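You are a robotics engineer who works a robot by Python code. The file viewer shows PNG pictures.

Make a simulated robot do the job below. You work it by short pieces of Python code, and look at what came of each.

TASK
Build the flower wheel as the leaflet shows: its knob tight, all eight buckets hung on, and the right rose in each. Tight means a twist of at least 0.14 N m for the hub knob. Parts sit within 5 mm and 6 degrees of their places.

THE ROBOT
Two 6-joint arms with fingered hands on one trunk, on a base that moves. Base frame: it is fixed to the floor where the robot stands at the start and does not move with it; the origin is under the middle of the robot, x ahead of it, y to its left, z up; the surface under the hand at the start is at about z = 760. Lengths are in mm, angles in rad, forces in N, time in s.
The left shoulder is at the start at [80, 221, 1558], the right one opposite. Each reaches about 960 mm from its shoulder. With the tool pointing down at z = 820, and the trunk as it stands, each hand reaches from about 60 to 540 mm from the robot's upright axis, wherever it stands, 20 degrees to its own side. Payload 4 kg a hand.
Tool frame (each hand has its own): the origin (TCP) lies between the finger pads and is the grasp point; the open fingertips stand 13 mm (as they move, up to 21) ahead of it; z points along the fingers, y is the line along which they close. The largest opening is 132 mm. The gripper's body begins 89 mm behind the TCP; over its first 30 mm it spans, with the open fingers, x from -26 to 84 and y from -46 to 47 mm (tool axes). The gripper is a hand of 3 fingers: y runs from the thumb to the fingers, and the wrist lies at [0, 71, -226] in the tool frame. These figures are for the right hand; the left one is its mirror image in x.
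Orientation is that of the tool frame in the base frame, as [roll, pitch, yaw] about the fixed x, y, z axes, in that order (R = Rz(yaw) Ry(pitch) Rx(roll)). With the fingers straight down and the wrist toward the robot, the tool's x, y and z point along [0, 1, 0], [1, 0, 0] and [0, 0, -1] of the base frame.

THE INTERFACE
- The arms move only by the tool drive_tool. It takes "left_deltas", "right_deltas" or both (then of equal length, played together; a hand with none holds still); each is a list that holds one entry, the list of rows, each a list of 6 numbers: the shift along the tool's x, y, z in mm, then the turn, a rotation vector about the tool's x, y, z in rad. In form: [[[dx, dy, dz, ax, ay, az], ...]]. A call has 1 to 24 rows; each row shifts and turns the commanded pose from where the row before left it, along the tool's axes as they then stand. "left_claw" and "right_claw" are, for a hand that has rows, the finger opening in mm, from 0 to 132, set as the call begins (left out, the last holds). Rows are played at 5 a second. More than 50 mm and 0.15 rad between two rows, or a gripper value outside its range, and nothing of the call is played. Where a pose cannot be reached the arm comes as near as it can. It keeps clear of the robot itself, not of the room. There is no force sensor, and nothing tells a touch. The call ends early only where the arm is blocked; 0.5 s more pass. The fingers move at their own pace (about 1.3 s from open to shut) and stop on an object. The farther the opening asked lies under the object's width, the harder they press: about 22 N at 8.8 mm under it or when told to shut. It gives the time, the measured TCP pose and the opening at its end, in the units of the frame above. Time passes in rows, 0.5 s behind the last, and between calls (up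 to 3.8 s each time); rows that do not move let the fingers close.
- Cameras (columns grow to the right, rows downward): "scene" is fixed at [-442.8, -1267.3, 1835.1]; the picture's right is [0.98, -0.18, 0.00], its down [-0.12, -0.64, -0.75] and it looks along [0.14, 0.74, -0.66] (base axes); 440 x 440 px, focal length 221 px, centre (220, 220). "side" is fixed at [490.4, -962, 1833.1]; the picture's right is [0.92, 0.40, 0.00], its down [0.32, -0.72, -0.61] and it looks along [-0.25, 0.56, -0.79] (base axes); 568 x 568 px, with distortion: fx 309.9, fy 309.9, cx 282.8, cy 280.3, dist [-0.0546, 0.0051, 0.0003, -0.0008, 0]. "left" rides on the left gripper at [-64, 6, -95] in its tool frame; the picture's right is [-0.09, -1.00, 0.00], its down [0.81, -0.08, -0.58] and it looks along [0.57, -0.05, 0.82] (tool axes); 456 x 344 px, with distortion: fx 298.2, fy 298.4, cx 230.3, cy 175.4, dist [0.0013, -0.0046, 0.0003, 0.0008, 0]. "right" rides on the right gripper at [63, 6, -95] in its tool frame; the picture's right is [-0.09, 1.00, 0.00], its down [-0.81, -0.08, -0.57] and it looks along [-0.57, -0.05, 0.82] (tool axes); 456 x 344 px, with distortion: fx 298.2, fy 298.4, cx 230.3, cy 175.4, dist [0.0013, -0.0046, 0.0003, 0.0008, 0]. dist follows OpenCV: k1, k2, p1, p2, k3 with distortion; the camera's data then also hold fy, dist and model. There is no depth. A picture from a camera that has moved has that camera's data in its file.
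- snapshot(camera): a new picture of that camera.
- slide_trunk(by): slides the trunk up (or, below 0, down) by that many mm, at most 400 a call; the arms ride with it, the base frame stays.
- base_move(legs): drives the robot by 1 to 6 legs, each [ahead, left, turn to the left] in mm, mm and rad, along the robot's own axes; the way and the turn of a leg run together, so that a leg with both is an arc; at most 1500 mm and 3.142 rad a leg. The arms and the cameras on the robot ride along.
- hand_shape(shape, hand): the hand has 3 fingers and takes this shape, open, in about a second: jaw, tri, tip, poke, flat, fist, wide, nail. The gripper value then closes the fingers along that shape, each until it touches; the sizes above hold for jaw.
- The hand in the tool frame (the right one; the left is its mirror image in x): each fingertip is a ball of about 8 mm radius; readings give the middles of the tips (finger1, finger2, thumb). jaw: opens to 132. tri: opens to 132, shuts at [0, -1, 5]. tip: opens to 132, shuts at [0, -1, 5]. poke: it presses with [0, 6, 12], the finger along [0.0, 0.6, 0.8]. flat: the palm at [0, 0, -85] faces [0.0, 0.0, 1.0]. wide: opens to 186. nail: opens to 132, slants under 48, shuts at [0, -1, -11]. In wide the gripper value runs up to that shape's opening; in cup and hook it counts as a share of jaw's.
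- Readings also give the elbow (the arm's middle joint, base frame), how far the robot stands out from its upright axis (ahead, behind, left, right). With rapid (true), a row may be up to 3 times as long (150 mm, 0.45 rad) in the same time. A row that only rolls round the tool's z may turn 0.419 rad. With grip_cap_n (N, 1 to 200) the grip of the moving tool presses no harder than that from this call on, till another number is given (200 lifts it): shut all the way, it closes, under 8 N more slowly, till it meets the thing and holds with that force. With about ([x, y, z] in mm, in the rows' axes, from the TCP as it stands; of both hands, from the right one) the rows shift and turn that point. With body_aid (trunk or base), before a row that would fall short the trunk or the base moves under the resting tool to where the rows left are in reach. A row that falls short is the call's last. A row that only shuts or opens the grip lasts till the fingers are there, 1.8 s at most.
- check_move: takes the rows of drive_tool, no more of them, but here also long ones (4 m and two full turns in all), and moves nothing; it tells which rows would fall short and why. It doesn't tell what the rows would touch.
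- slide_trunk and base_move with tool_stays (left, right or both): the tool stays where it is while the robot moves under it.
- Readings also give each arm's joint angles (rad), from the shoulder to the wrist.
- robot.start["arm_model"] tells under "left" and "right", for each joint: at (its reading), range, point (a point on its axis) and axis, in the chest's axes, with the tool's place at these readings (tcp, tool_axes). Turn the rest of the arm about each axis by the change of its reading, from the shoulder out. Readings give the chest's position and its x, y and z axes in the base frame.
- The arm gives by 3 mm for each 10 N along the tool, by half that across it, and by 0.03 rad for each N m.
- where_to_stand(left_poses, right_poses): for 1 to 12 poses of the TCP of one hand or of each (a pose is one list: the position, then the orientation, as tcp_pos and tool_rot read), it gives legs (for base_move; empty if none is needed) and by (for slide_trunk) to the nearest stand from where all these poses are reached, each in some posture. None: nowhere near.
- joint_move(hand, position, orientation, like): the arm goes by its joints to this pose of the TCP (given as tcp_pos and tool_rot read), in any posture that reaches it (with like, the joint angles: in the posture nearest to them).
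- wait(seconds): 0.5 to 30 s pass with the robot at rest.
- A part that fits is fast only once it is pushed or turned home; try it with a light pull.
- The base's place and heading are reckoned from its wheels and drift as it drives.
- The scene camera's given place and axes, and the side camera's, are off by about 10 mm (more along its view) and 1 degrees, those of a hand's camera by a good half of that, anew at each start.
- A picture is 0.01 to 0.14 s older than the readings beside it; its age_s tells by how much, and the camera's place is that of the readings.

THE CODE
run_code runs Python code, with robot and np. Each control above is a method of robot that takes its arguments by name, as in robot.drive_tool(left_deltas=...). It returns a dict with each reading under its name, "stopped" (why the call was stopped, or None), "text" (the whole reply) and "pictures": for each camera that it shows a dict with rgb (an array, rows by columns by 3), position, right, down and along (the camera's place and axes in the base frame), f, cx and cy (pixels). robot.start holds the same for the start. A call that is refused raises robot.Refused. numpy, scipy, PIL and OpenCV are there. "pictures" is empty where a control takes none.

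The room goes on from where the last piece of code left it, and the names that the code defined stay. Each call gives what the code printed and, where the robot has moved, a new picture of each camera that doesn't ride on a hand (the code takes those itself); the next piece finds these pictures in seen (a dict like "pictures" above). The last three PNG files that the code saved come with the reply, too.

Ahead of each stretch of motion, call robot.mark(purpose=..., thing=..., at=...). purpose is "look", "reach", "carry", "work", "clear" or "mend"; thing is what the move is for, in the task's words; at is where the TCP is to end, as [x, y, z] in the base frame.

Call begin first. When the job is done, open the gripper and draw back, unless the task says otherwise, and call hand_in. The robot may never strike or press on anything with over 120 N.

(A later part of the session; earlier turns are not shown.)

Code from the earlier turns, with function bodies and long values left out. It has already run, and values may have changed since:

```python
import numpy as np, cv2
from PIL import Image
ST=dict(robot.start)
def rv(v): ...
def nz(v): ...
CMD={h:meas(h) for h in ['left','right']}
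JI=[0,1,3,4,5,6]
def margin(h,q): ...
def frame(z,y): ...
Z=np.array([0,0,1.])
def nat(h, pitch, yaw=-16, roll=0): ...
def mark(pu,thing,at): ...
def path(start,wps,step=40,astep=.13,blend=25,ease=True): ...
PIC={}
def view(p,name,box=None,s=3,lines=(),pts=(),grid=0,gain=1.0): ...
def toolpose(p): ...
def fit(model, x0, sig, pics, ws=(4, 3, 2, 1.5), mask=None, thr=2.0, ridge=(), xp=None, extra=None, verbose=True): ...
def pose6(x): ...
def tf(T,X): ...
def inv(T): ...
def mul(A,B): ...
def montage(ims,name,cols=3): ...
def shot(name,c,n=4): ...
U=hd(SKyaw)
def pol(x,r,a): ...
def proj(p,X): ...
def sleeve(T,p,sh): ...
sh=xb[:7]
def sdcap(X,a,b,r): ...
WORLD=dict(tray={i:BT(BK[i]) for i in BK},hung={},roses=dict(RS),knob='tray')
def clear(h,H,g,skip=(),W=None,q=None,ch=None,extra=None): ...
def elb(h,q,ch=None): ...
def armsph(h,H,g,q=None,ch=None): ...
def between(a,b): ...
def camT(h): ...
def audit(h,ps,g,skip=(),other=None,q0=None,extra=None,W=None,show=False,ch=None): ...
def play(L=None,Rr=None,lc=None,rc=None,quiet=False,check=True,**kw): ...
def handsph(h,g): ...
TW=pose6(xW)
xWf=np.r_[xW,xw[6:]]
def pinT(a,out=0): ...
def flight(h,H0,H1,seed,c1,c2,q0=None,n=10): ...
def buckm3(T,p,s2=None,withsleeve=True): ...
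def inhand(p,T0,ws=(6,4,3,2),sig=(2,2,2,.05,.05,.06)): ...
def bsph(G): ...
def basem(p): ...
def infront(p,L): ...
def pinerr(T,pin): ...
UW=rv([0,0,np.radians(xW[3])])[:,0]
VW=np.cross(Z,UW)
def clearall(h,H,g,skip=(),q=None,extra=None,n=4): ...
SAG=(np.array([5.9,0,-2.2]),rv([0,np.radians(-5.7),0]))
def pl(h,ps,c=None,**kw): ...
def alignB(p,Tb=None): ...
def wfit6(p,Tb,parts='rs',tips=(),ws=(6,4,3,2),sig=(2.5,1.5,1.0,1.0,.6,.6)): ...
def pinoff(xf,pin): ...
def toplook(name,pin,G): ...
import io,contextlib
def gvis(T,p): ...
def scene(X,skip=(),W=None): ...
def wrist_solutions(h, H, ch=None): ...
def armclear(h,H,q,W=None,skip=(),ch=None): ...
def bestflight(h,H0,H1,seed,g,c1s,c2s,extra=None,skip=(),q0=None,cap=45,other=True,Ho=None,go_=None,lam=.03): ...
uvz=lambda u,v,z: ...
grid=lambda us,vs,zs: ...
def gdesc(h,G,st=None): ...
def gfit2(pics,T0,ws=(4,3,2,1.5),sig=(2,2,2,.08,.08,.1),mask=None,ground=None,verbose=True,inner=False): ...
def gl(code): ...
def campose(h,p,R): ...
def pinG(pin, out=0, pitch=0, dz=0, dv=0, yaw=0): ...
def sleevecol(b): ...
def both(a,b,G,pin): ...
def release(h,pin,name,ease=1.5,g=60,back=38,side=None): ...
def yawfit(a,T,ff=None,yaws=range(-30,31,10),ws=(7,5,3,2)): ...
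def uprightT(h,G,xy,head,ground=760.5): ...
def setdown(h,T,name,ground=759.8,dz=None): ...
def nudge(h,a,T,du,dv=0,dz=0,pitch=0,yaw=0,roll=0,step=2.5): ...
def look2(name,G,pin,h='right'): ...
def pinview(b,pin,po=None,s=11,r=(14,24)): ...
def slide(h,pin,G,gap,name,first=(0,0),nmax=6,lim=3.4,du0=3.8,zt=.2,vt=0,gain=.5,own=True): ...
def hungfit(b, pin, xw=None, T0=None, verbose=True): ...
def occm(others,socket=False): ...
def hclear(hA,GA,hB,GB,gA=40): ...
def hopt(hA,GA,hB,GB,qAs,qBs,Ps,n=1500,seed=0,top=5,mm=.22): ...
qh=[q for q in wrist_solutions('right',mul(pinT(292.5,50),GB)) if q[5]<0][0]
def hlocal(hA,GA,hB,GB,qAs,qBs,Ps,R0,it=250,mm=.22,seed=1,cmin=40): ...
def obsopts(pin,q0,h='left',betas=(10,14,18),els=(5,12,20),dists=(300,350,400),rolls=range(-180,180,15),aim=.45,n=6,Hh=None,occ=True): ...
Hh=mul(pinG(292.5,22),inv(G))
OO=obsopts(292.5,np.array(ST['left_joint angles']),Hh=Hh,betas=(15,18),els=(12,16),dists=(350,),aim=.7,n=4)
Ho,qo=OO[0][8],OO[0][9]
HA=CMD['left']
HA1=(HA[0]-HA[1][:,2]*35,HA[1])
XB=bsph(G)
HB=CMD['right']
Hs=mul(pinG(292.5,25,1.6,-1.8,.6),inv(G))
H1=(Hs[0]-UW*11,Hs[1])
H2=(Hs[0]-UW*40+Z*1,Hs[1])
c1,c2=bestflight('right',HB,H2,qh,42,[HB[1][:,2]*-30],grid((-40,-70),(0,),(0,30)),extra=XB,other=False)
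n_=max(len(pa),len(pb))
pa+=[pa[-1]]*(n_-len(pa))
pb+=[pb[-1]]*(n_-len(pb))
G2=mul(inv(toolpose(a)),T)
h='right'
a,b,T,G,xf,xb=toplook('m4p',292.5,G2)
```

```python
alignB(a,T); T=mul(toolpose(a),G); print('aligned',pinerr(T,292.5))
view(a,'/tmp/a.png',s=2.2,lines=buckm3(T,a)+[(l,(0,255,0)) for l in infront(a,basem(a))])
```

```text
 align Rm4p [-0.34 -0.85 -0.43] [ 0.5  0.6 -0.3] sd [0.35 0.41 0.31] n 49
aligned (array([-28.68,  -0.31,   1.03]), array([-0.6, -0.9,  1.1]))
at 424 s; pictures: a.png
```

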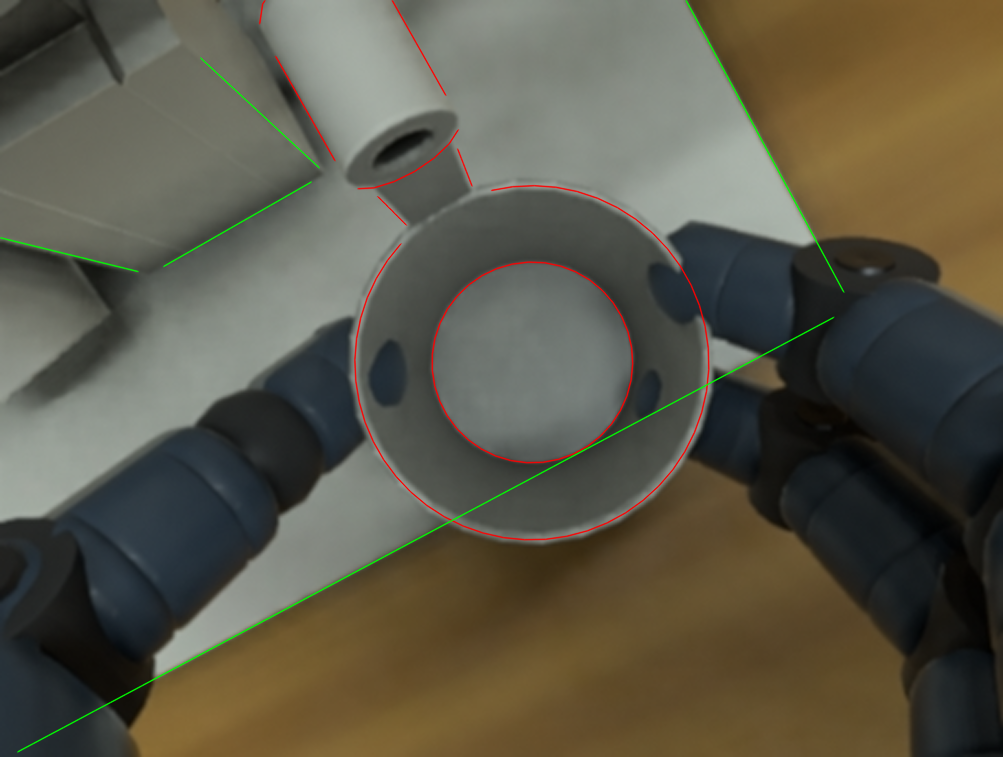

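```python
def colrel(b,pin,xb,T):
    # offset of the seen sleeve from the pin's line in the observer's picture, from the sleeve's two long edges
    Tw=pose6(xb[:6]); f=lambda x:(T[0]+Z*x[0]+UW*x[1],T[1])
    x=fit(lambda x,p:sleeve(f(x),p,sh),[0,0],[3,3],[b],ws=(3,2,1.5),verbose=False); c=tf(f(x),(36,0,sh[3])); c0=tf(Tw,pol(0,129.9,pin)); ax=Tw[1][:,0]
    n=nz(np.cross(c-b['position'],ax)); n*=np.sign(n[2]); return round(float((c-c0)@n),2),(n@np.c_[VW,Z]).round(2)
print(colrel(b,292.5,xb,T))
nudge(h,a,T,9.0,1.6,-2.3,1.6,-1.2)
a,b,T,G,po,gap=look2('m4q',G,292.5)
with contextlib.redirect_stdout(io.StringIO()): xb=wfit6(b,T,parts='rsp',ws=(4,3,2,1.5))
print(colrel(b,292.5,xb,T)); alignB(a,T); print('aligned',pinerr(mul(toolpose(a),G),292.5))
montage([pinview(b,292.5)],'/tmp/m.png',1)
```

```text
(0.14, array([-0.3 ,  0.95]))
Rm4q cam-tool minus cmd [ 0.2 -1.2  0.4] [-3.8 -3.9  0.5]
Lm4q cam-tool minus cmd [-1.6 -0.5  0.9] [-7.3 -3.1  3. ]
sleeve (array([-17.93,   2.05,  -1.95]), array([-1. ,  0.4,  0.2])) pin [ 0.15  1.52 -1.39] gap 18.1
   pin by own cam [1.41 0.03 0.11] rel [-19.3   2.   -2.1]
(-1.66, array([-0.3 ,  0.95]))
 align Rm4q [-0.9  -0.25  0.55] [2.1 0.9 0. ] sd [0.36 0.34 0.33] n 55
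aligned (array([-18.83,   1.71,  -1.45]), array([-0.9,  0.5,  0.2]))
at 426 s; pictures: scene, side, m.png
```

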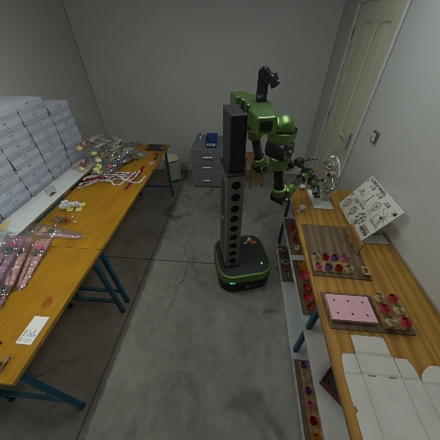

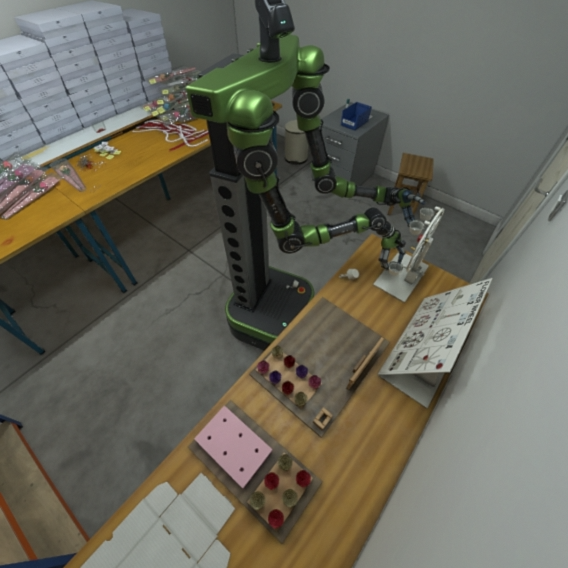

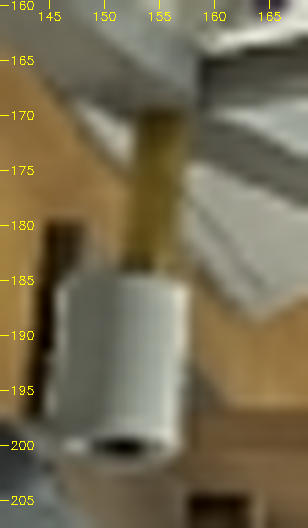

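```python
def slide(h,pin,G,gap,name,first=(0,0),nmax=6,lim=3.4,du0=3.8,zt=-.4,vt=0,gain=.5,u0=0):
    ims=[]; dv,dz=first; oh='left' if h=='right' else 'right'
    for k in range(nmax):
        du=min(du0,gap+.8); Hc=(CMD[h][0]+UW*du+VW*dv+Z*dz,CMD[h][1]); mark('work','bucket',Hc[0])
        pl(h,path(CMD[h],[Hc],step=2.0,ease=False),quiet=True)
        with contextlib.redirect_stdout(io.StringIO()):
            a=shot(h[0].upper()+name+str(k),h); b=shot(oh[0].upper()+name+str(k),oh); T=inhand(a,mul(toolpose(a),G)); G=mul(inv(toolpose(a)),T); xb=wfit6(b,T,parts='rsp',ws=(6,4,3,2,1.5))
        e=pinerr(T,pin); po=pinoff(xb,pin); gap=po[0]-e[0][0]; cr=colrel(b,pin,xb,T)[0]; ims.append(pinview(b,pin,s=7))
        print(k,'sleeve',e[0],e[1],'pin',po,'gap %.1f'%gap,'high',cr,'roll %.2f'%(xb-xWf)[4])
        if abs(po[0]-u0)>lim or gap<.6 or e[1][1]<-2.2: break
        dz=np.clip(gain*(zt-cr),-.5,.5); dv=np.clip(gain*(vt-e[0][1]),-.4,.4)
    m=proj(a,tf(T,(sh[4],0,sh[3]))[None])[0]; ims.append(view(a,None,(m[0]-45,m[1]-45,m[0]+45,m[1]+40),s=4))
    H_=max(i.shape[0] for i in ims); Image.fromarray(np.hstack([np.pad(i,((0,H_-i.shape[0]),(0,4),(0,0))) for i in ims])).save('/tmp/sl%s.png'%name); return a,b,T,G,po,gap
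a,b,T,G,po,gap=slide(h,292.5,G,gap,'m4r',first=(-.2,.5),vt=1.7)
```

```text
0 sleeve [-14.34   3.02  -0.44] [-0.9  0.5  0.1] pin [ 0.2   1.46 -1.37] gap 14.5 high -1.02 roll 0.91
1 sleeve [-12.54   2.34  -1.12] [-1.   0.3  0.2] pin [ 0.24  1.39 -1.27] gap 12.8 high -0.28 roll 0.87
2 sleeve [-8.13  0.25  0.37] [-1.  -0.   0.3] pin [ 0.28  1.16 -1.32] gap 8.4 high -0.0 roll 0.83
3 sleeve [-4.29  1.85 -0.61] [-1.1  0.3  0.3] pin [ 0.21  1.3  -1.25] gap 4.5 high -0.01 roll 0.84
4 sleeve [ 1.11  2.33 -0.53] [-1.2  0.3 -0.2] pin [ 0.33  1.52 -1.42] gap -0.8 high 0.57 roll 0.92
at 430 s; pictures: scene, side, slm4r.png
```

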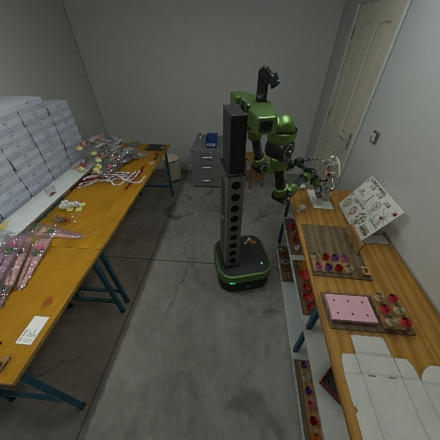

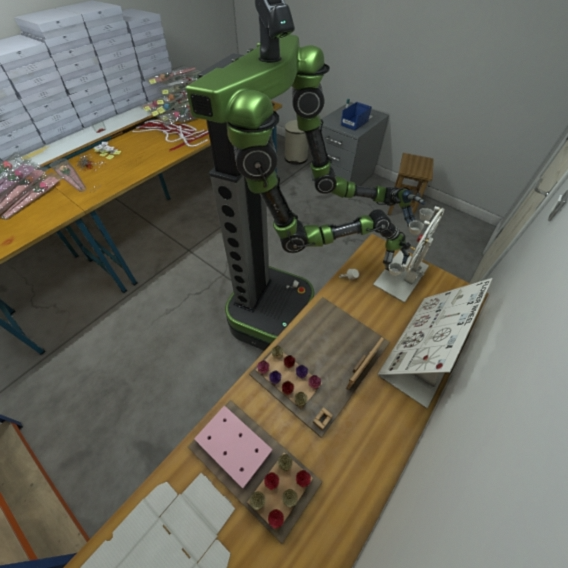

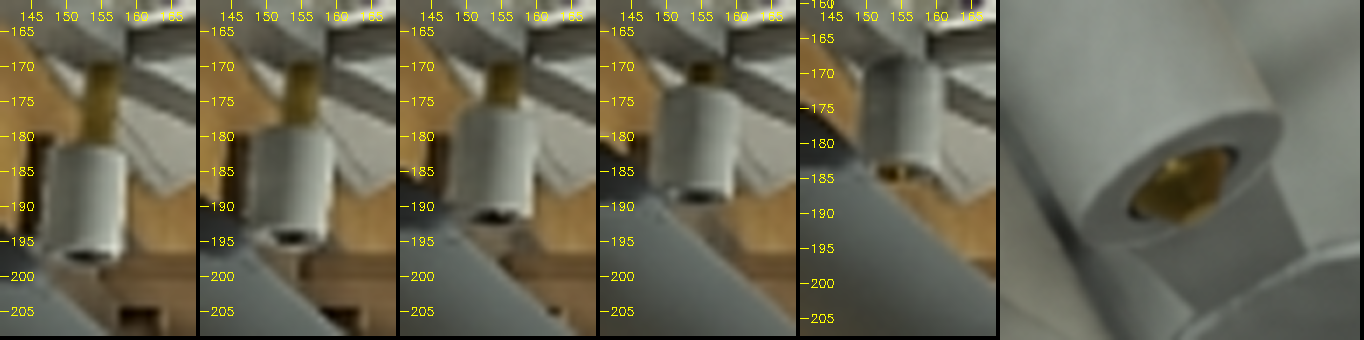

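```python
H0=CMD[h]; z=H0[1][:,2]
audit(h,path(H0,[(H0[0]-z*16-U*1,H0[1]),(H0[0]-z*32-U*38,H0[1])],step=10,blend=6,ease=False),60,show=True)
a,T=release(h,292.5,'Rm4u',ease=0)
b=shot('Lm4u','left',8)
def survey(b,pins=None):
    with contextlib.redirect_stdout(io.StringIO()): xw=wfit6(b,mul(pinT(112.5),SAG),parts='rsp',ws=(5,4,3,2,1.5))
    print('wheel',(xw-xWf)[:6].round(2)); L_=[]
    for pin in pins or WORLD['hung']: L_+=gvis(hungfit(b,pin,xw)[0],b)
    return xw,L_
xw,L_=survey(b); view(b,'/tmp/a.png',s=2.4,lines=L_)
```

```text
0 [607.   6. 840.] [-0.57  0.23  1.56 -0.25 -0.98  2.69] 20 socket 129 122
1 [602.   9. 847.] [-0.58  0.23  1.58 -0.26 -1.    2.69] 22 knob 127 120
2 [594.  12. 850.] [-0.6   0.22  1.6  -0.27 -1.02  2.71] 26 knob 125 117
3 [586.  15. 852.] [-0.61  0.21  1.63 -0.28 -1.03  2.72] 32 knob 123 113
4 [578.  18. 855.] [-0.63  0.19  1.65 -0.29 -1.05  2.73] 38 knob 121 110
5 [570.  21. 858.] [-0.64  0.18  1.67 -0.3  -1.06  2.75] 45 h337.5 120 107
6 [562.  24. 860.] [-0.66  0.17  1.7  -0.31 -1.08  2.76] 51 h337.5 120 104
right n 7 ikerr 0.000 margin 0.24 step 0.02 clear 20 socket @0 hands 120 elbow 104 q [-0.66  0.17  1.7  -0.31 -1.08  2.76]
right t 432.2 pos [561.   24.8 862.1] err [-0.689  0.705  1.909] rot err [-0.003 -0.003 -0.001] gap 59.7 q [-0.668  0.171  0.     1.705 -0.325 -1.084  2.766]
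Rm4u cam-tool minus cmd [-0.3 -0.2  2.2] [-3.2 -4.7 -0.2]
hung (array([-4.02,  3.02,  1.25]), array([-1.1, -8.7,  0. ]))
Lm4u cam-tool minus cmd [-1.6 -0.5  0.9] [-7.5 -3.1  3. ]
wheel [-1.12 -0.09 -0.56  0.07  1.01 -0.53]
112.5 out 4.3 sag -7.4 swing -3.4 yaw -0.6 dz 1.0 sd [0.29 0.24 0.4  0.99 0.24] 94
67.5 out 2.5 sag -5.8 swing 2.4 yaw 0.0 dz 1.2 sd [0.55 0.55 0.51 1.32 0.42] 69
337.5 out -0.2 sag -4.6 swing 2.4 yaw 0.3 dz 1.0 sd [0.3  0.46 0.67 1.34 0.26] 92
292.5 out 3.7 sag -6.6 swing 1.3 yaw 0.7 dz 0.9 sd [0.23 0.41 0.43 0.98 0.26] 106
at 432 s; pictures: scene, side, a.png
```

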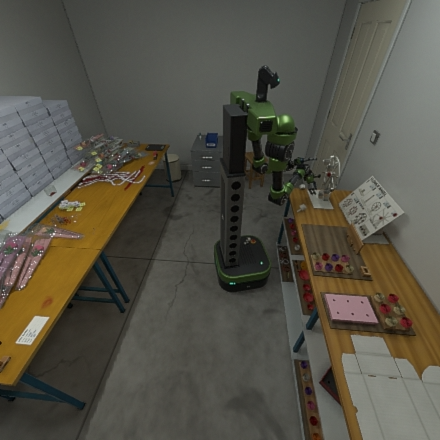

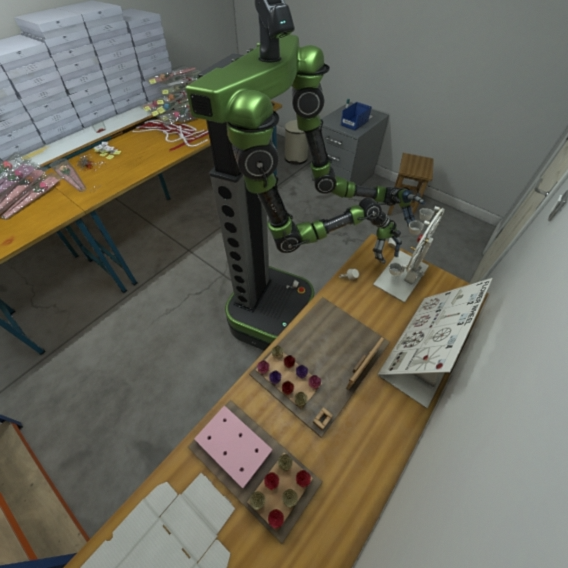

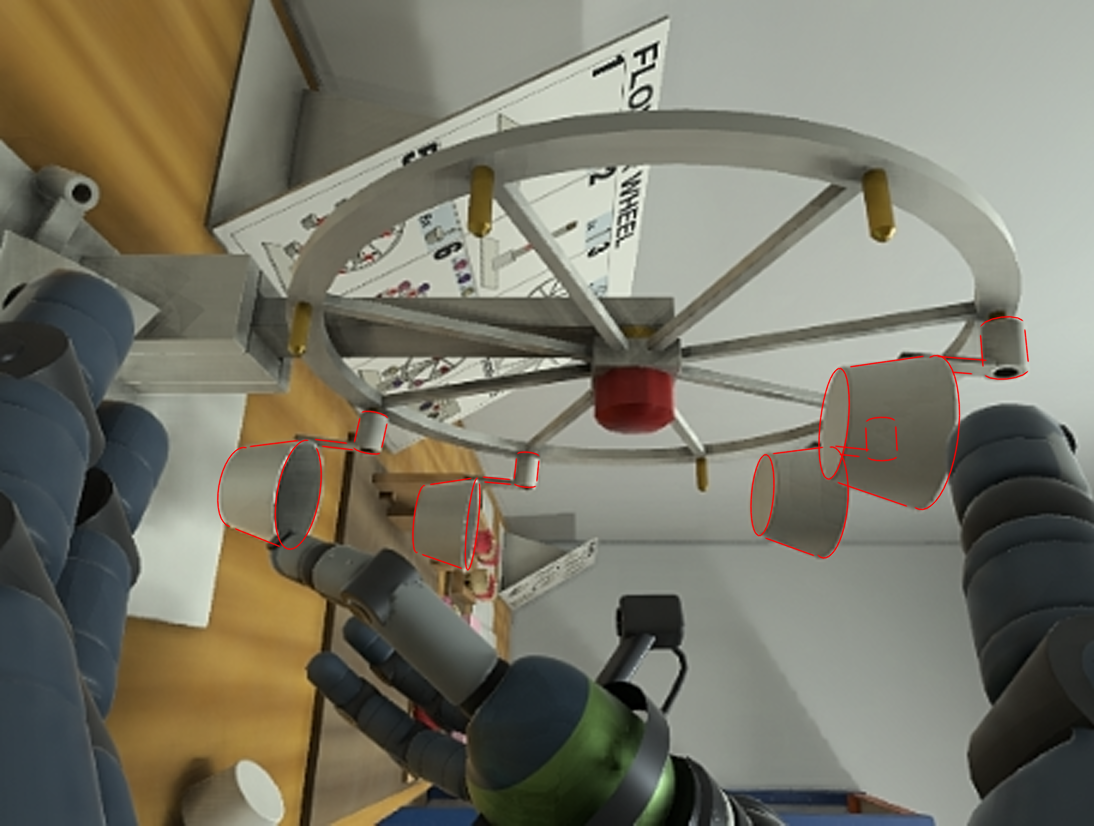

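```python
for n in [n for n in PIC if n.startswith(('Lm4p','Lm4q','Lm4r','Lm4u'))]:
    p=PIC[n]
    with contextlib.redirect_stdout(io.StringIO()): xw=wfit6(p,mul(pinT(112.5),SAG),parts='rsp',ws=(5,4,3,2,1.5))
    s_='%-7s t=%.1f %s'%(n,p['st']['clock'],(xw-xWf)[3:6].round(2))
    for pin in (112.5,67.5,337.5): _,x=hungfit(p,pin,xw,verbose=False); s_+=' | out %.1f sag %.1f swing %.1f'%tuple(x[:3])
    print(s_)
montage([view(PIC[n],None,(395,115,440,170),s=10,grid=10) for n in ('Lm4p','Lm4u')]+[view(PIC[n],None,(135,160,180,215),s=10,grid=10) for n in ('Lm4r4','Lm4u')],'/tmp/a.png',4)
```

```text
Lm4p    t=424.3 [ 0.13  0.94 -0.55] | out 2.5 sag -6.2 swing -1.6 | out 1.0 sag -5.2 swing 2.6 | out -0.4 sag -4.7 swing 1.3
Lm4q    t=425.7 [ 0.12  0.94 -0.56] | out 2.4 sag -6.2 swing -1.7 | out 1.0 sag -5.2 swing 2.6 | out -1.0 sag -4.3 swing 0.3
Lm4r0   t=426.4 [ 0.12  0.92 -0.56] | out 2.4 sag -6.1 swing -1.7 | out 1.0 sag -5.3 swing 2.6 | out -1.1 sag -4.7 swing 0.3
Lm4r1   t=427.1 [ 0.14  0.88 -0.61] | out 3.0 sag -6.5 swing -2.2 | out 1.2 sag -5.2 swing 2.2 | out -0.9 sag -4.4 swing 1.0
Lm4r2   t=427.9 [ 0.15  0.83 -0.62] | out 3.6 sag -6.9 swing -2.6 | out 1.6 sag -5.4 swing 2.1 | out -0.6 sag -5.4 swing -0.9
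Lm4r3   t=428.6 [ 0.1   0.85 -0.61] | out 3.7 sag -7.0 swing -3.0 | out 2.0 sag -5.7 swing 2.3 | out -0.6 sag -5.3 swing -1.1
Lm4r4   t=429.6 [ 0.22  0.92 -0.62] | out 4.6 sag -7.6 swing -3.4 | out 2.6 sag -5.9 swing 2.5 | out 0.0 sag -5.9 swing -0.4
Lm4u    t=432.2 [ 0.07  1.01 -0.53] | out 4.3 sag -7.4 swing -3.4 | out 2.5 sag -5.8 swing 2.4 | out -0.2 sag -4.6 swing 2.4
at 432 s; pictures: a.png
```

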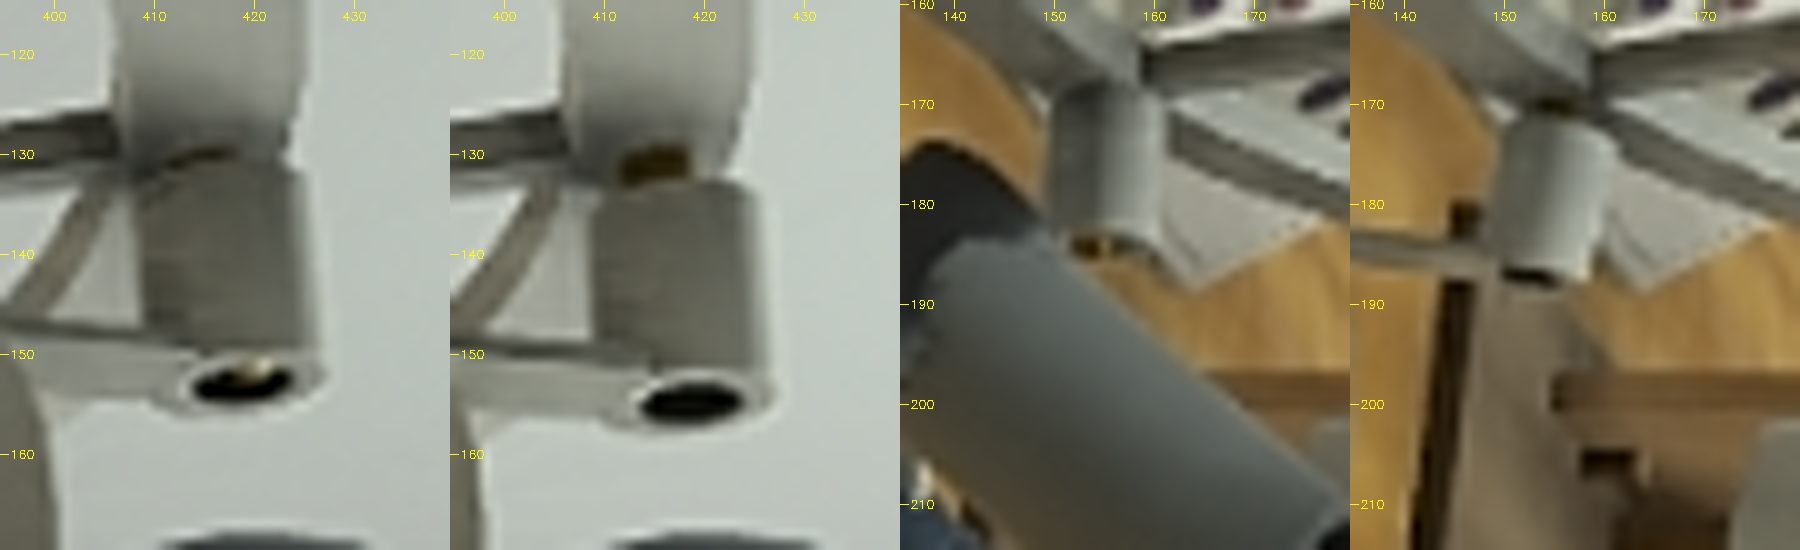

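```python
XW=xw.copy()
def mouthP(pin,out,xw=None):
    Tw=pose6((XW if xw is None else xw)[:6]); return tf(Tw,pol(-3-17-out,129.9,pin))-Z*.7
def thumbH(h,R,Pc,g): return Pc-R@np.array([0,-(g/2+8.6),4.0]),R
def pushopts(h,pin,g,q0,pitches=(25,35,45,55),yaws=range(-60,31,10),rolls=(0,),n=5,roses=False,cmin=14):
    out=[]; S=handsph(h,g); tip=(np.abs(S[:,0])<1)&(S[:,1]<-g/2)&(S[:,2]>-20); Pc=mouthP(pin,-2)+Z*5.5-UW*8
    for pt in pitches:
        for y in yaws:
            for rl in rolls:
                H=thumbH(h,nat(h,pt,y,rl),Pc,g); X=tf(H,S[:,:3]); sc=scene(X); d={k:v-S[:,3] for k,v in sc.items()}
                if roses:
                    for p_,T_ in WORLD['hung'].items(): d['r%g'%p_]=sdcap(X,tf(T_,(0,0,18)),tf(T_,(0,0,19)),22)-S[:,3]
                for k in ('h%g'%pin,'wheel'): d[k]=np.where(tip,99,d[k])
                k=min(d,key=lambda k:d[k].min()); c=d[k].min()
                if c<cmin: continue
                for q in wrist_solutions(h,H):
                    if q[5]<-.35 and margin(h,q)>.2 and q[1]>-.3 and elb(h,q)>20 and armclear(h,H,q)[0]>25: out.append((np.linalg.norm((q-q0)*[1.5,1.5,0,1.5,1,1,1])-.04*min(c,25),pt,y,rl,round(c),k,H,q))
    out.sort(key=lambda o:o[0])
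    for o in out[:n]: print(pin,round(o[0],2),o[1:6],o[6][0].round(),o[7][JI].round(2))
    return out
q0=np.array(ST['right_joint angles'])
PO={pin:pushopts('right',pin,60,q0) for pin in (292.5,112.5,67.5)}; print(ST['right_fingertips'])
```

```text
112.5 -0.08 (35, -40, 0, 20, 'h67.5') [ 623.   60. 1118.] [-0.77  0.51  1.8  -0.6  -1.35  2.48]
112.5 -0.05 (45, -40, 0, 21, 'h112.5') [ 624.   59. 1118.] [-0.71  0.57  1.81 -0.45 -1.47  2.51]
112.5 -0.02 (25, -40, 0, 19, 'h67.5') [ 623.   60. 1117.] [-0.81  0.46  1.78 -0.76 -1.22  2.48]
112.5 0.06 (55, -40, 0, 20, 'h112.5') [ 624.   59. 1119.] [-0.65  0.63  1.8  -0.29 -1.57  2.56]
112.5 0.06 (35, -30, 0, 17, 'h67.5') [ 628.   55. 1118.] [-0.71  0.45  1.91 -0.4  -1.31  2.31]
67.5 -0.08 (25, -40, 0, 22, 'h67.5') [ 596.  -36. 1115.] [-0.69  0.27  2.07 -0.64 -1.24  2.33]
67.5 -0.04 (25, -50, 0, 21, 'h67.5') [ 592.  -31. 1115.] [-0.74  0.34  1.96 -0.84 -1.33  2.49]
67.5 -0.02 (35, -40, 0, 22, 'h67.5') [ 597.  -36. 1116.] [-0.64  0.34  2.09 -0.49 -1.4   2.34]
67.5 -0.02 (35, -50, 0, 20, 'h67.5') [ 592.  -31. 1116.] [-0.69  0.4   1.99 -0.68 -1.45  2.49]
67.5 0.01 (25, -30, 0, 23, 'h67.5') [ 602.  -40. 1115.] [-0.62  0.2   2.17 -0.4  -1.18  2.16]
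[[12.2, 37.4, 4.9], [-11.5, 37.2, 4.8], [-0.4, -38.6, 3.7]]
at 432 s; pictures: none, as the robot has not moved
```

```python
for g in (10,24,40):
    print('gap',g); PO[292.5,g]=pushopts('right',292.5,g,q0,rolls=(-30,0,30),cmin=8,n=4,pitches=(25,35,45),yaws=range(-60,11,10))
for pin in (112.5,67.5): pushopts('right',pin,24,q0,n=3)
```

```text
gap 10
292.5 0.08 (25, -50, -30, 15, 'h337.5') [619. -12. 881.] [-0.7   0.28  1.42 -0.69 -1.08  2.4 ]
292.5 0.18 (35, -40, 0, 8, 'h337.5') [617. -13. 876.] [-0.66  0.16  1.57 -0.71 -0.82  2.79]
292.5 0.21 (25, -40, -30, 12, 'h337.5') [620. -13. 881.] [-0.67  0.19  1.54 -0.54 -0.99  2.18]
292.5 0.24 (25, -60, -30, 16, 'knob') [618. -10. 881.] [-0.72  0.38  1.27 -0.79 -1.18  2.59]
gap 24
292.5 0.45 (25, -60, -30, 10, 'h337.5') [613. -14. 885.] [-0.72  0.36  1.31 -0.78 -1.19  2.58]
gap 40
112.5 -0.07 (25, -30, 0, 19, 'h112.5') [ 637.   71. 1117.] [-0.76  0.42  1.83 -0.57 -1.13  2.32]
112.5 -0.06 (35, -30, 0, 19, 'h112.5') [ 637.   71. 1118.] [-0.72  0.49  1.84 -0.42 -1.28  2.33]
112.5 0.01 (35, -40, 0, 18, 'h112.5') [ 635.   73. 1118.] [-0.77  0.55  1.73 -0.61 -1.32  2.5 ]
67.5 0.08 (25, -40, 0, 17, 'h67.5') [ 608.  -22. 1115.] [-0.7   0.3   2.01 -0.65 -1.23  2.35]
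67.5 0.1 (35, -40, 0, 17, 'h67.5') [ 608.  -22. 1116.] [-0.65  0.37  2.03 -0.5  -1.38  2.36]
67.5 0.1 (35, -50, 0, 17, 'h67.5') [ 606.  -19. 1116.] [-0.69  0.44  1.93 -0.68 -1.43  2.51]
at 432 s; pictures: none, as the robot has not moved
```

```python
h='right'; g=10
for pin in (112.5,67.5): PO[pin,10]=pushopts('right',pin,10,PO[292.5,10][0][7],rolls=(-30,0),n=3)
Hk,qk=PO[292.5,10][0][6:8]; Hp=(Hk[0]-UW*(2+3.7+10),Hk[1]); Hp2=(Hp[0]-UW*18+Z*4,Hp[1])
c1,c2=bestflight(h,CMD[h],Hp2,qk,30,grid((0,-10),(0,),(15,30)),grid((-15,),(0,),(0,10)))
ps=path(CMD[h],flight(h,CMD[h],Hp2,qk,c1,c2)+[Hp],step=20,astep=.12,blend=8); Q=audit(h,ps,40,show=True); audit(h,ps,10)
```

```text
112.5 -0.04 (25, -50, -30, 21, 'wheel') [ 641.   80. 1123.] [-0.8   0.67  1.52 -0.66 -1.53  2.16]
112.5 0.09 (35, -40, 0, 15, 'h112.5') [ 639.   79. 1118.] [-0.77  0.57  1.71 -0.61 -1.31  2.51]
112.5 0.12 (25, -60, -30, 19, 'h112.5') [ 640.   82. 1123.] [-0.81  0.76  1.35 -0.76 -1.57  2.33]
67.5 0.05 (25, -60, -30, 21, 'h67.5') [ 613.  -14. 1121.] [-0.72  0.55  1.73 -0.72 -1.64  2.16]
67.5 0.17 (35, -60, -30, 21, 'h67.5') [ 614.  -15. 1121.] [-0.67  0.59  1.77 -0.55 -1.73  2.19]
67.5 0.17 (25, -50, -30, 20, 'h67.5') [ 614.  -16. 1121.] [-0.7   0.48  1.86 -0.59 -1.6   2.01]
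[(array([ 0.,  0., 15.]), array([-15.,   0.,   0.]), np.float64(50.5), 49, np.float64(0.26)), (array([ 0.,  0., 15.]), array([-15.,   0.,  10.]), np.float64(50.3), 52, np.float64(0.26))]
0 [562.  23. 865.] [-0.68  0.17  1.69 -0.35 -1.08  2.72] 27 h292.5 123 102
1 [564.  20. 871.] [-0.7   0.17  1.68 -0.42 -1.1   2.67] 28 h292.5 124 99
2 [567.  14. 877.] [-0.72  0.18  1.66 -0.49 -1.11  2.61] 27 h292.5 126 98
3 [572.   8. 881.] [-0.74  0.19  1.63 -0.55 -1.12  2.56] 26 h292.5 128 98
4 [577.   2. 884.] [-0.75  0.2   1.59 -0.62 -1.13  2.5 ] 20 h337.5 129 98
5 [583.  -1. 885.] [-0.76  0.22  1.53 -0.68 -1.14  2.45] 15 h337.5 123 99
6 [596.  -5. 883.] [-0.74  0.25  1.47 -0.7  -1.12  2.42] 10 h337.5 117 104
7 [604.  -7. 881.] [-0.73  0.26  1.45 -0.7  -1.1   2.42] 9 h337.5 115 107
right n 8 ikerr 0.000 margin 0.28 step 0.07 clear 9 h337.5 @7 hands 115 elbow 98 q [-0.73  0.26  1.45 -0.7  -1.1   2.42]
right n 8 ikerr 0.000 margin 0.28 step 0.07 clear 10 h292.5 @7 hands 115 elbow 98 q [-0.73  0.26  1.45 -0.7  -1.1   2.42]
at 432 s; pictures: none, as the robot has not moved
```

```python
mark('mend','bucket',Hk[0]); pl(h,ps,10)
def thumbrel(name,pin,h='right',obs=True):
    a=shot(h[0].upper()+name,h); th=tf(toolpose(a),np.array(ST[h+'_fingertips'][2]))
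    Ta_,x=hungfit(a,pin,XW,verbose=False); Ta_=gfit2([a],Ta_,ws=(8,6,4,3,2),sig=(2.5,2.5,2.5,.04,.04,.04),verbose=False); m=tf(Ta_,(sh[4],0,sh[3]))
    print('thumb - mouth (own cam)',((th-m)@np.c_[UW,VW,Z]).round(1),'edges',int((fit.data[0][2]>0).sum()),'sleeve',pinerr(Ta_,pin),'| thumb - nominal mouth',((th-mouthP(pin,0))@np.c_[UW,VW,Z]).round(1))
    ball=lambda p:[circ3(p,th,8)]
    ims=[view(a,None,s=1.7,lines=gvis(Ta_,a)+ball(a))]
    if obs:
        oh='left' if h=='right' else 'right'; b=shot(oh[0].upper()+name,oh); c=proj(b,m[None])[0]; ims.append(view(b,None,(c[0]-30,c[1]-32,c[0]+30,c[1]+32),s=9,lines=ball(b),grid=10))
    montage(ims,'/tmp/t%s.png'%name,len(ims)); return a,(b if obs else None),(th-m)@np.c_[UW,VW,Z]
def circ3(p,c,r_):
    d=nz(c-p['position']); e1=nz(np.cross(d,Z)); e2=np.cross(d,e1); t=np.linspace(0,2*np.pi,33)[:,None]; return (c+r_*(e1*np.cos(t)+e2*np.sin(t)),(0,255,0))
a,b,d=thumbrel('k1',292.5)
```

```text
right t 434.3 pos [602.2  -7.4 883.2] err [-1.453  0.037  1.794] rot err [ 0.002 -0.004 -0.005] gap 10.7 q [-0.737  0.253  0.     1.466 -0.707 -1.119  2.428]
Rk1 cam-tool minus cmd [-1.1 -1.1  0.8] [ 2.3 -1.7 -5. ]
thumb - mouth (own cam) [-18.8  -2.6   6.4] edges 61 sleeve (array([-3.2 ,  2.89, -0.22]), array([-2.1, -7.9, -0.3])) | thumb - nominal mouth [-21.9  -1.4   6.1]
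Lk1 cam-tool minus cmd [-1.5 -0.5  0.8] [-7.4 -3.   3.1]
at 434 s; pictures: scene, side, tk1.png
```

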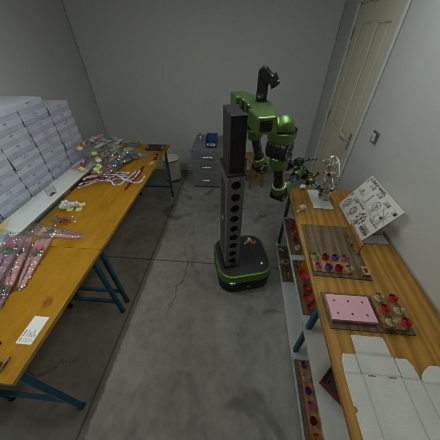

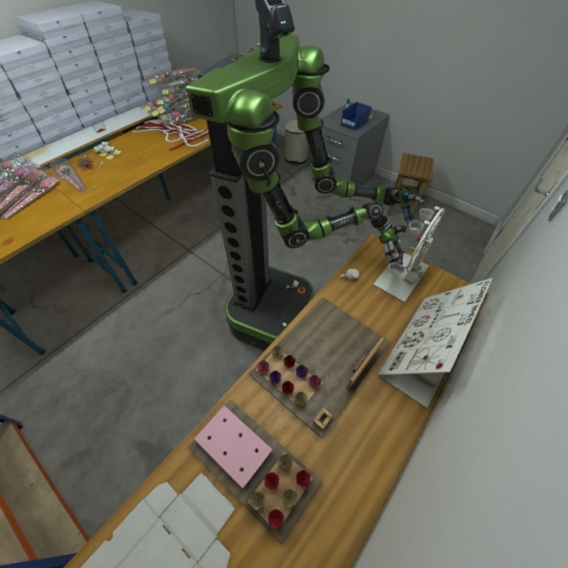

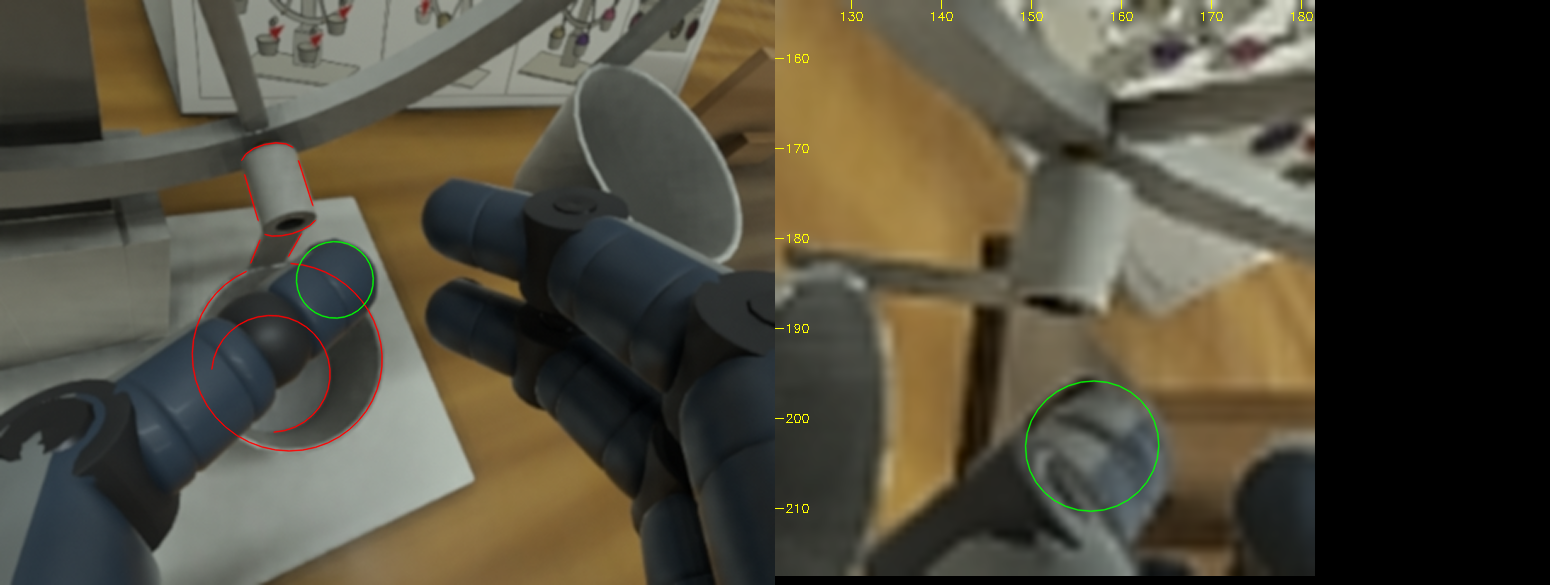

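```python
def seat(h,d,out,over=.8,hi=5.0,back=14,hold=2,slow=2.6,dv0=0):
    H0=CMD[h]; gap=-d[0]-8; P1=H0[0]+UW*(gap-2)+VW*(dv0-d[1])+Z*(hi-d[2]); P2=P1+UW*(2+out+over); R=H0[1]
    ps=path(H0,[(P1,R)],step=5.5,ease=False)+path((P1,R),[(P2,R)],step=slow,ease=False)+[(P2,R)]*hold
    ps+=path((P2,R),[(P2-UW*max(3,over+1.5),R)],step=2.6,ease=False); ps+=path(ps[-1],[(P2-UW*back,R)],step=8,ease=False)
    mark('mend','bucket',P2); pl(h,ps,quiet=True)
seat(h,d,3.5,over=.8,hi=4.6)
a,b,d=thumbrel('k2',292.5); xw,L_=survey(b)
```

```text
Rk2 cam-tool minus cmd [-1.3 -0.2  0.9] [ 3.4 -2.2 -4.3]
thumb - mouth (own cam) [-20.8   2.    3.2] edges 64 sleeve (array([-0.58,  4.3 ,  0.99]), array([-3.1, -7.1,  2.2])) | thumb - nominal mouth [-21.3   3.9   4.3]
Lk2 cam-tool minus cmd [-1.7 -0.5  1. ] [-7.5 -3.2  3. ]
wheel [-1.23 -0.18 -0.58  0.11  1.   -0.57]
112.5 out 4.9 sag -8.0 swing -3.6 yaw -1.1 dz 1.1 sd [0.26 0.22 0.39 0.94 0.23] 97
67.5 out 2.7 sag -6.1 swing 2.4 yaw -0.1 dz 1.3 sd [0.56 0.55 0.51 1.32 0.42] 69
337.5 out -0.0 sag -4.7 swing -0.6 yaw -0.2 dz 1.0 sd [0.3  0.52 0.72 1.35 0.26] 91
292.5 out 0.1 sag -4.6 swing -1.0 yaw -0.6 dz 0.9 sd [0.23 0.4  0.47 1.04 0.27] 108
at 437 s; pictures: scene, side, tk2.png
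```

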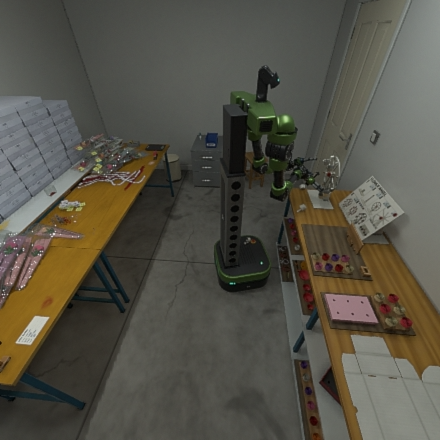

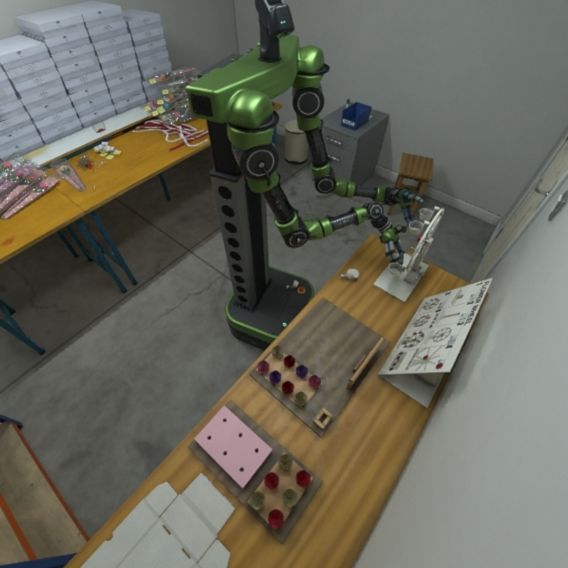

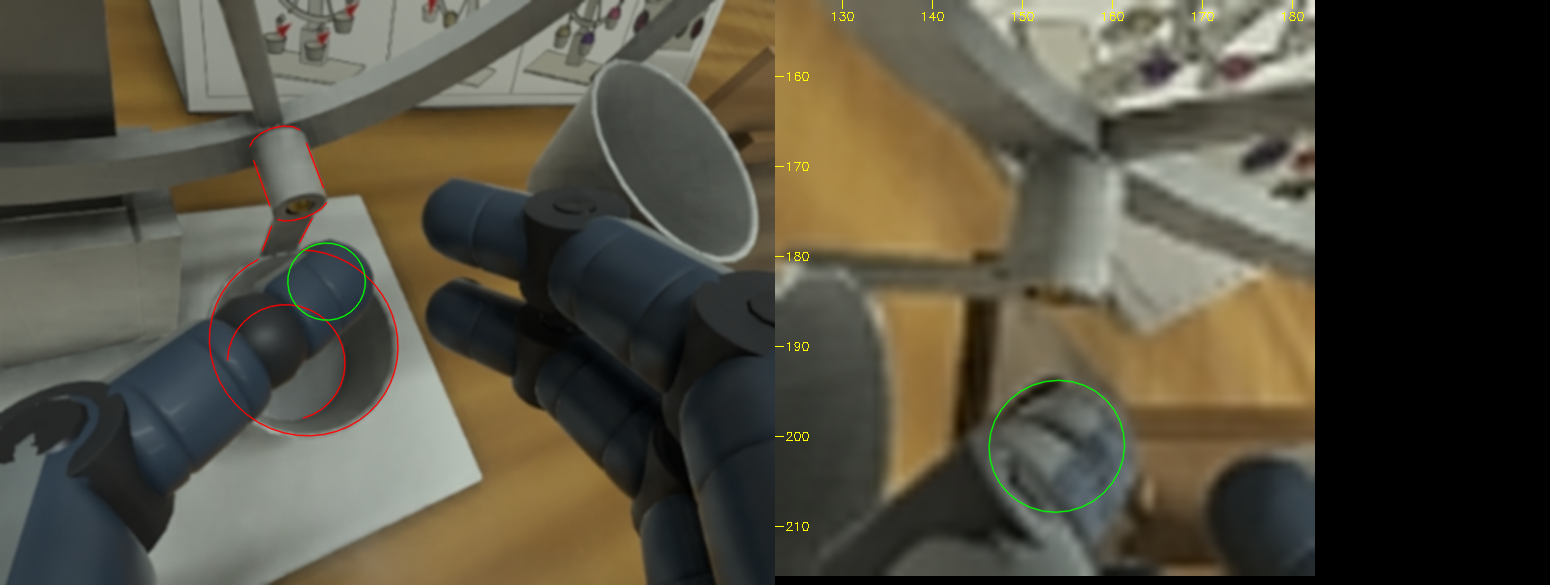

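```python
def topush(h,Hk,qk,out,c1s,c2s,g=10,gap=10,lead=14,do=True):
    Hp=(Hk[0]-UW*(2+out+gap),Hk[1]); Hp2=(Hp[0]-UW*lead+Z*4,Hp[1])
    c1,c2=bestflight(h,CMD[h],Hp2,qk,g,c1s,c2s,cap=30)
    ps=path(CMD[h],flight(h,CMD[h],Hp2,qk,c1,c2),step=34,astep=.13,ease=True)[:-1]; ps+=path(ps[-1],[Hp2,Hp],step=12,blend=4,ease=False)+[Hp]
    audit(h,ps,g); return ps
Hk,qk=PO[112.5,10][0][6:8]
ps=topush(h,Hk,qk,4.9,grid((-60,-100,-140),(0,),(20,60)),grid((-60,-100,-140),(0,),(0,30)))
Q=audit(h,ps,10,show=True)
```

```text
[(array([-60.,   0.,  60.]), array([-60.,   0.,  30.]), np.float64(30.1), 300, np.float64(0.43)), (array([-100.,   -0.,   60.]), array([-60.,   0.,   0.]), np.float64(32.1), 308, np.float64(0.43))]
right n 13 ikerr 0.000 margin 0.43 step 0.12 clear 14 h112.5 @11 hands 87 elbow 92 q [-0.83  0.65  1.56 -0.67 -1.55  2.17]
0 [595.  -1. 894.] [-0.75  0.24  1.51 -0.7  -1.13  2.41] 24 h337.5 118 103
1 [582.   9. 921.] [-0.78  0.22  1.6  -0.7  -1.18  2.38] 35 h337.5 113 97
2 [574.  19. 949.] [-0.81  0.22  1.68 -0.7  -1.22  2.36] 55 h112.5 111 93
3 [569.  30. 978.] [-0.84  0.24  1.74 -0.7  -1.26  2.34] 52 knob 111 92
4 [ 566.   42. 1007.] [-0.86  0.26  1.79 -0.7  -1.3   2.32] 40 h67.5 105 92
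5 [ 565.   53. 1036.] [-0.87  0.3   1.82 -0.69 -1.34  2.3 ] 36 h67.5 95 94
6 [ 567.   65. 1065.] [-0.88  0.35  1.83 -0.69 -1.38  2.27] 34 h67.5 90 99
7 [ 573.   76. 1094.] [-0.89  0.42  1.82 -0.69 -1.43  2.25] 23 h112.5 92 107
8 [ 585.   86. 1119.] [-0.88  0.52  1.76 -0.69 -1.49  2.21] 28 h112.5 96 122
9 [ 604.   90. 1130.] [-0.86  0.62  1.64 -0.69 -1.56  2.18] 34 h112.5 94 143
10 [ 615.   88. 1126.] [-0.84  0.65  1.58 -0.68 -1.57  2.17] 24 h112.5 89 151
11 [ 625.   85. 1123.] [-0.83  0.65  1.56 -0.67 -1.55  2.17] 14 h112.5 87 156
12 [ 625.   85. 1123.] [-0.83  0.65  1.56 -0.67 -1.55  2.17] 14 h112.5 87 156
right n 13 ikerr 0.000 margin 0.43 step 0.12 clear 14 h112.5 @11 hands 87 elbow 92 q [-0.83  0.65  1.56 -0.67 -1.55  2.17]
at 437 s; pictures: none, as the robot has not moved
```

```python
ps=topush(h,Hk,qk,4.9,grid((-80,),(0,),(60,)),grid((-100,),(0,),(25,)))
mark('mend','bucket',Hk[0]); pl(h,ps); XW=xw.copy()
a,b,d=thumbrel('k3',112.5)
```

```text
[(array([-80.,   0.,  60.]), array([-100.,   -0.,   25.]), np.float64(43.9), 326, np.float64(0.43))]
right n 14 ikerr 0.000 margin 0.43 step 0.14 clear 14 h112.5 @12 hands 87 elbow 84 q [-0.83  0.65  1.56 -0.67 -1.55  2.17]
right t 440.0 pos [ 623.1   85.2 1124.3] err [-1.66   0.52   0.873] rot err [-0.003  0.    -0.007] gap 10.9 q [-0.836  0.654  0.     1.562 -0.688 -1.564  2.169]
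Rk3 cam-tool minus cmd [-0.2 -1.   0.2] [-1.7  1.9 -5.2]
thumb - mouth (own cam) [-19.7  -2.7   6.2] edges 63 sleeve (array([-5.61, -0.76,  1.44]), array([-4.3, -8.7, -0.4])) | thumb - nominal mouth [-22.7  -0.8   5.6]
Lk3 cam-tool minus cmd [-1.4 -0.4  0.6] [-7.5 -2.8  3. ]
at 440 s; pictures: scene, side, tk3.png
```

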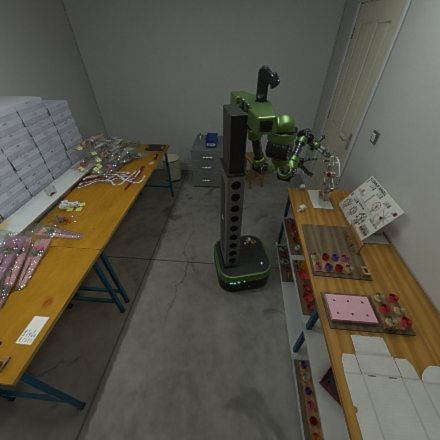

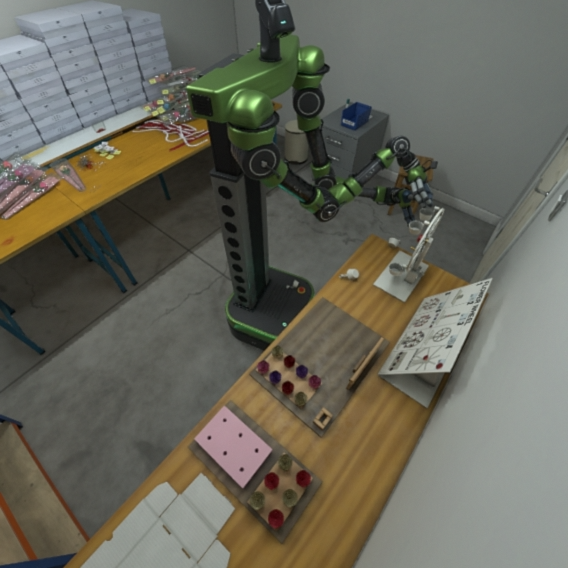

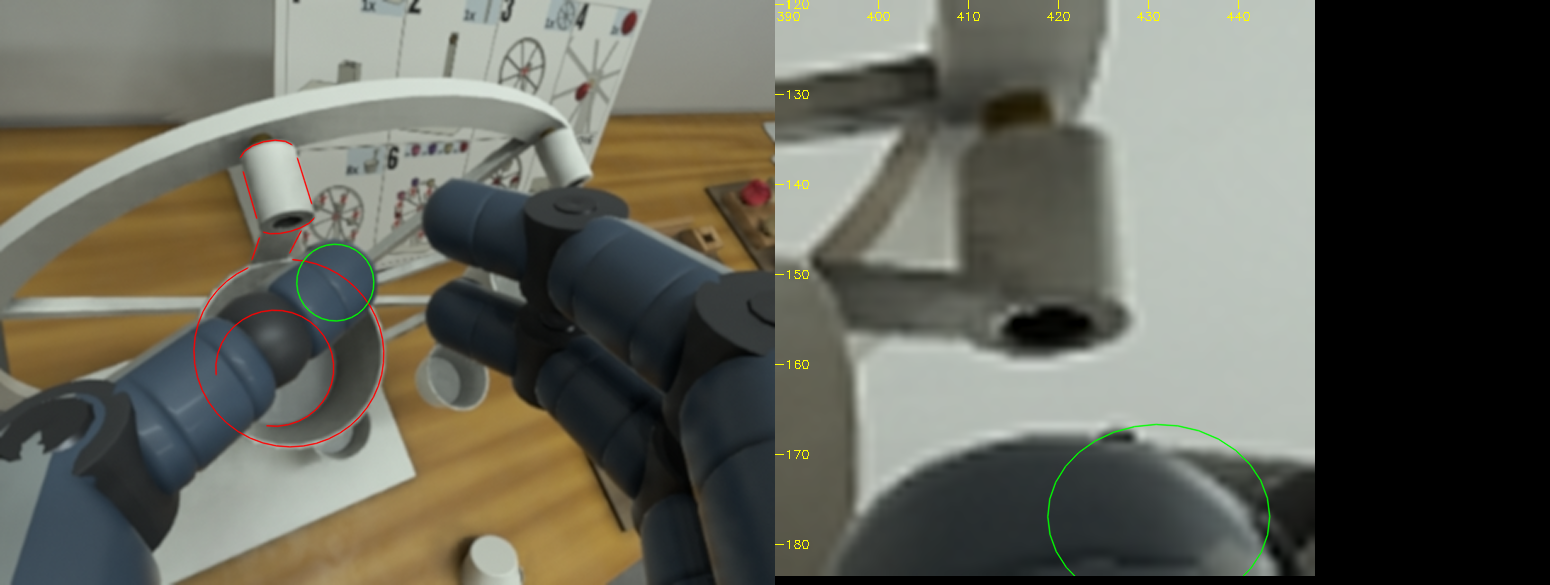

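```python
seat(h,d,4.9,over=2.0,hi=5.0,dv0=-.6)
a,b,d=thumbrel('k4',112.5); xw,L_=survey(b)
```

```text
Rk4 cam-tool minus cmd [-1.  -0.8  2.3] [-4.   2.1 -5.2]
thumb - mouth (own cam) [-19.8  -1.2   5.3] edges 61 sleeve (array([-1.71, -0.18,  2.54]), array([-3.4, -6.5, -0.2])) | thumb - nominal mouth [-18.9   1.3   6.5]
Lk4 cam-tool minus cmd [-1.5 -0.4  0.8] [-7.5 -3.   3. ]
wheel [-0.52 -0.23 -0.46 -0.42  1.   -0.35]
112.5 out 0.3 sag -5.0 swing -1.2 yaw -0.6 dz 1.1 sd [0.19 0.19 0.38 0.84 0.23] 98
67.5 out 2.5 sag -5.8 swing 2.8 yaw -0.1 dz 1.3 sd [0.54 0.55 0.52 1.31 0.43] 72
337.5 out 0.0 sag -4.6 swing 1.8 yaw -0.1 dz 1.0 sd [0.28 0.43 0.6  1.31 0.26] 105
292.5 out 0.4 sag -4.8 swing -0.2 yaw -0.2 dz 0.8 sd [0.23 0.39 0.4  1.01 0.26] 110
at 443 s; pictures: scene, side, tk4.png
```

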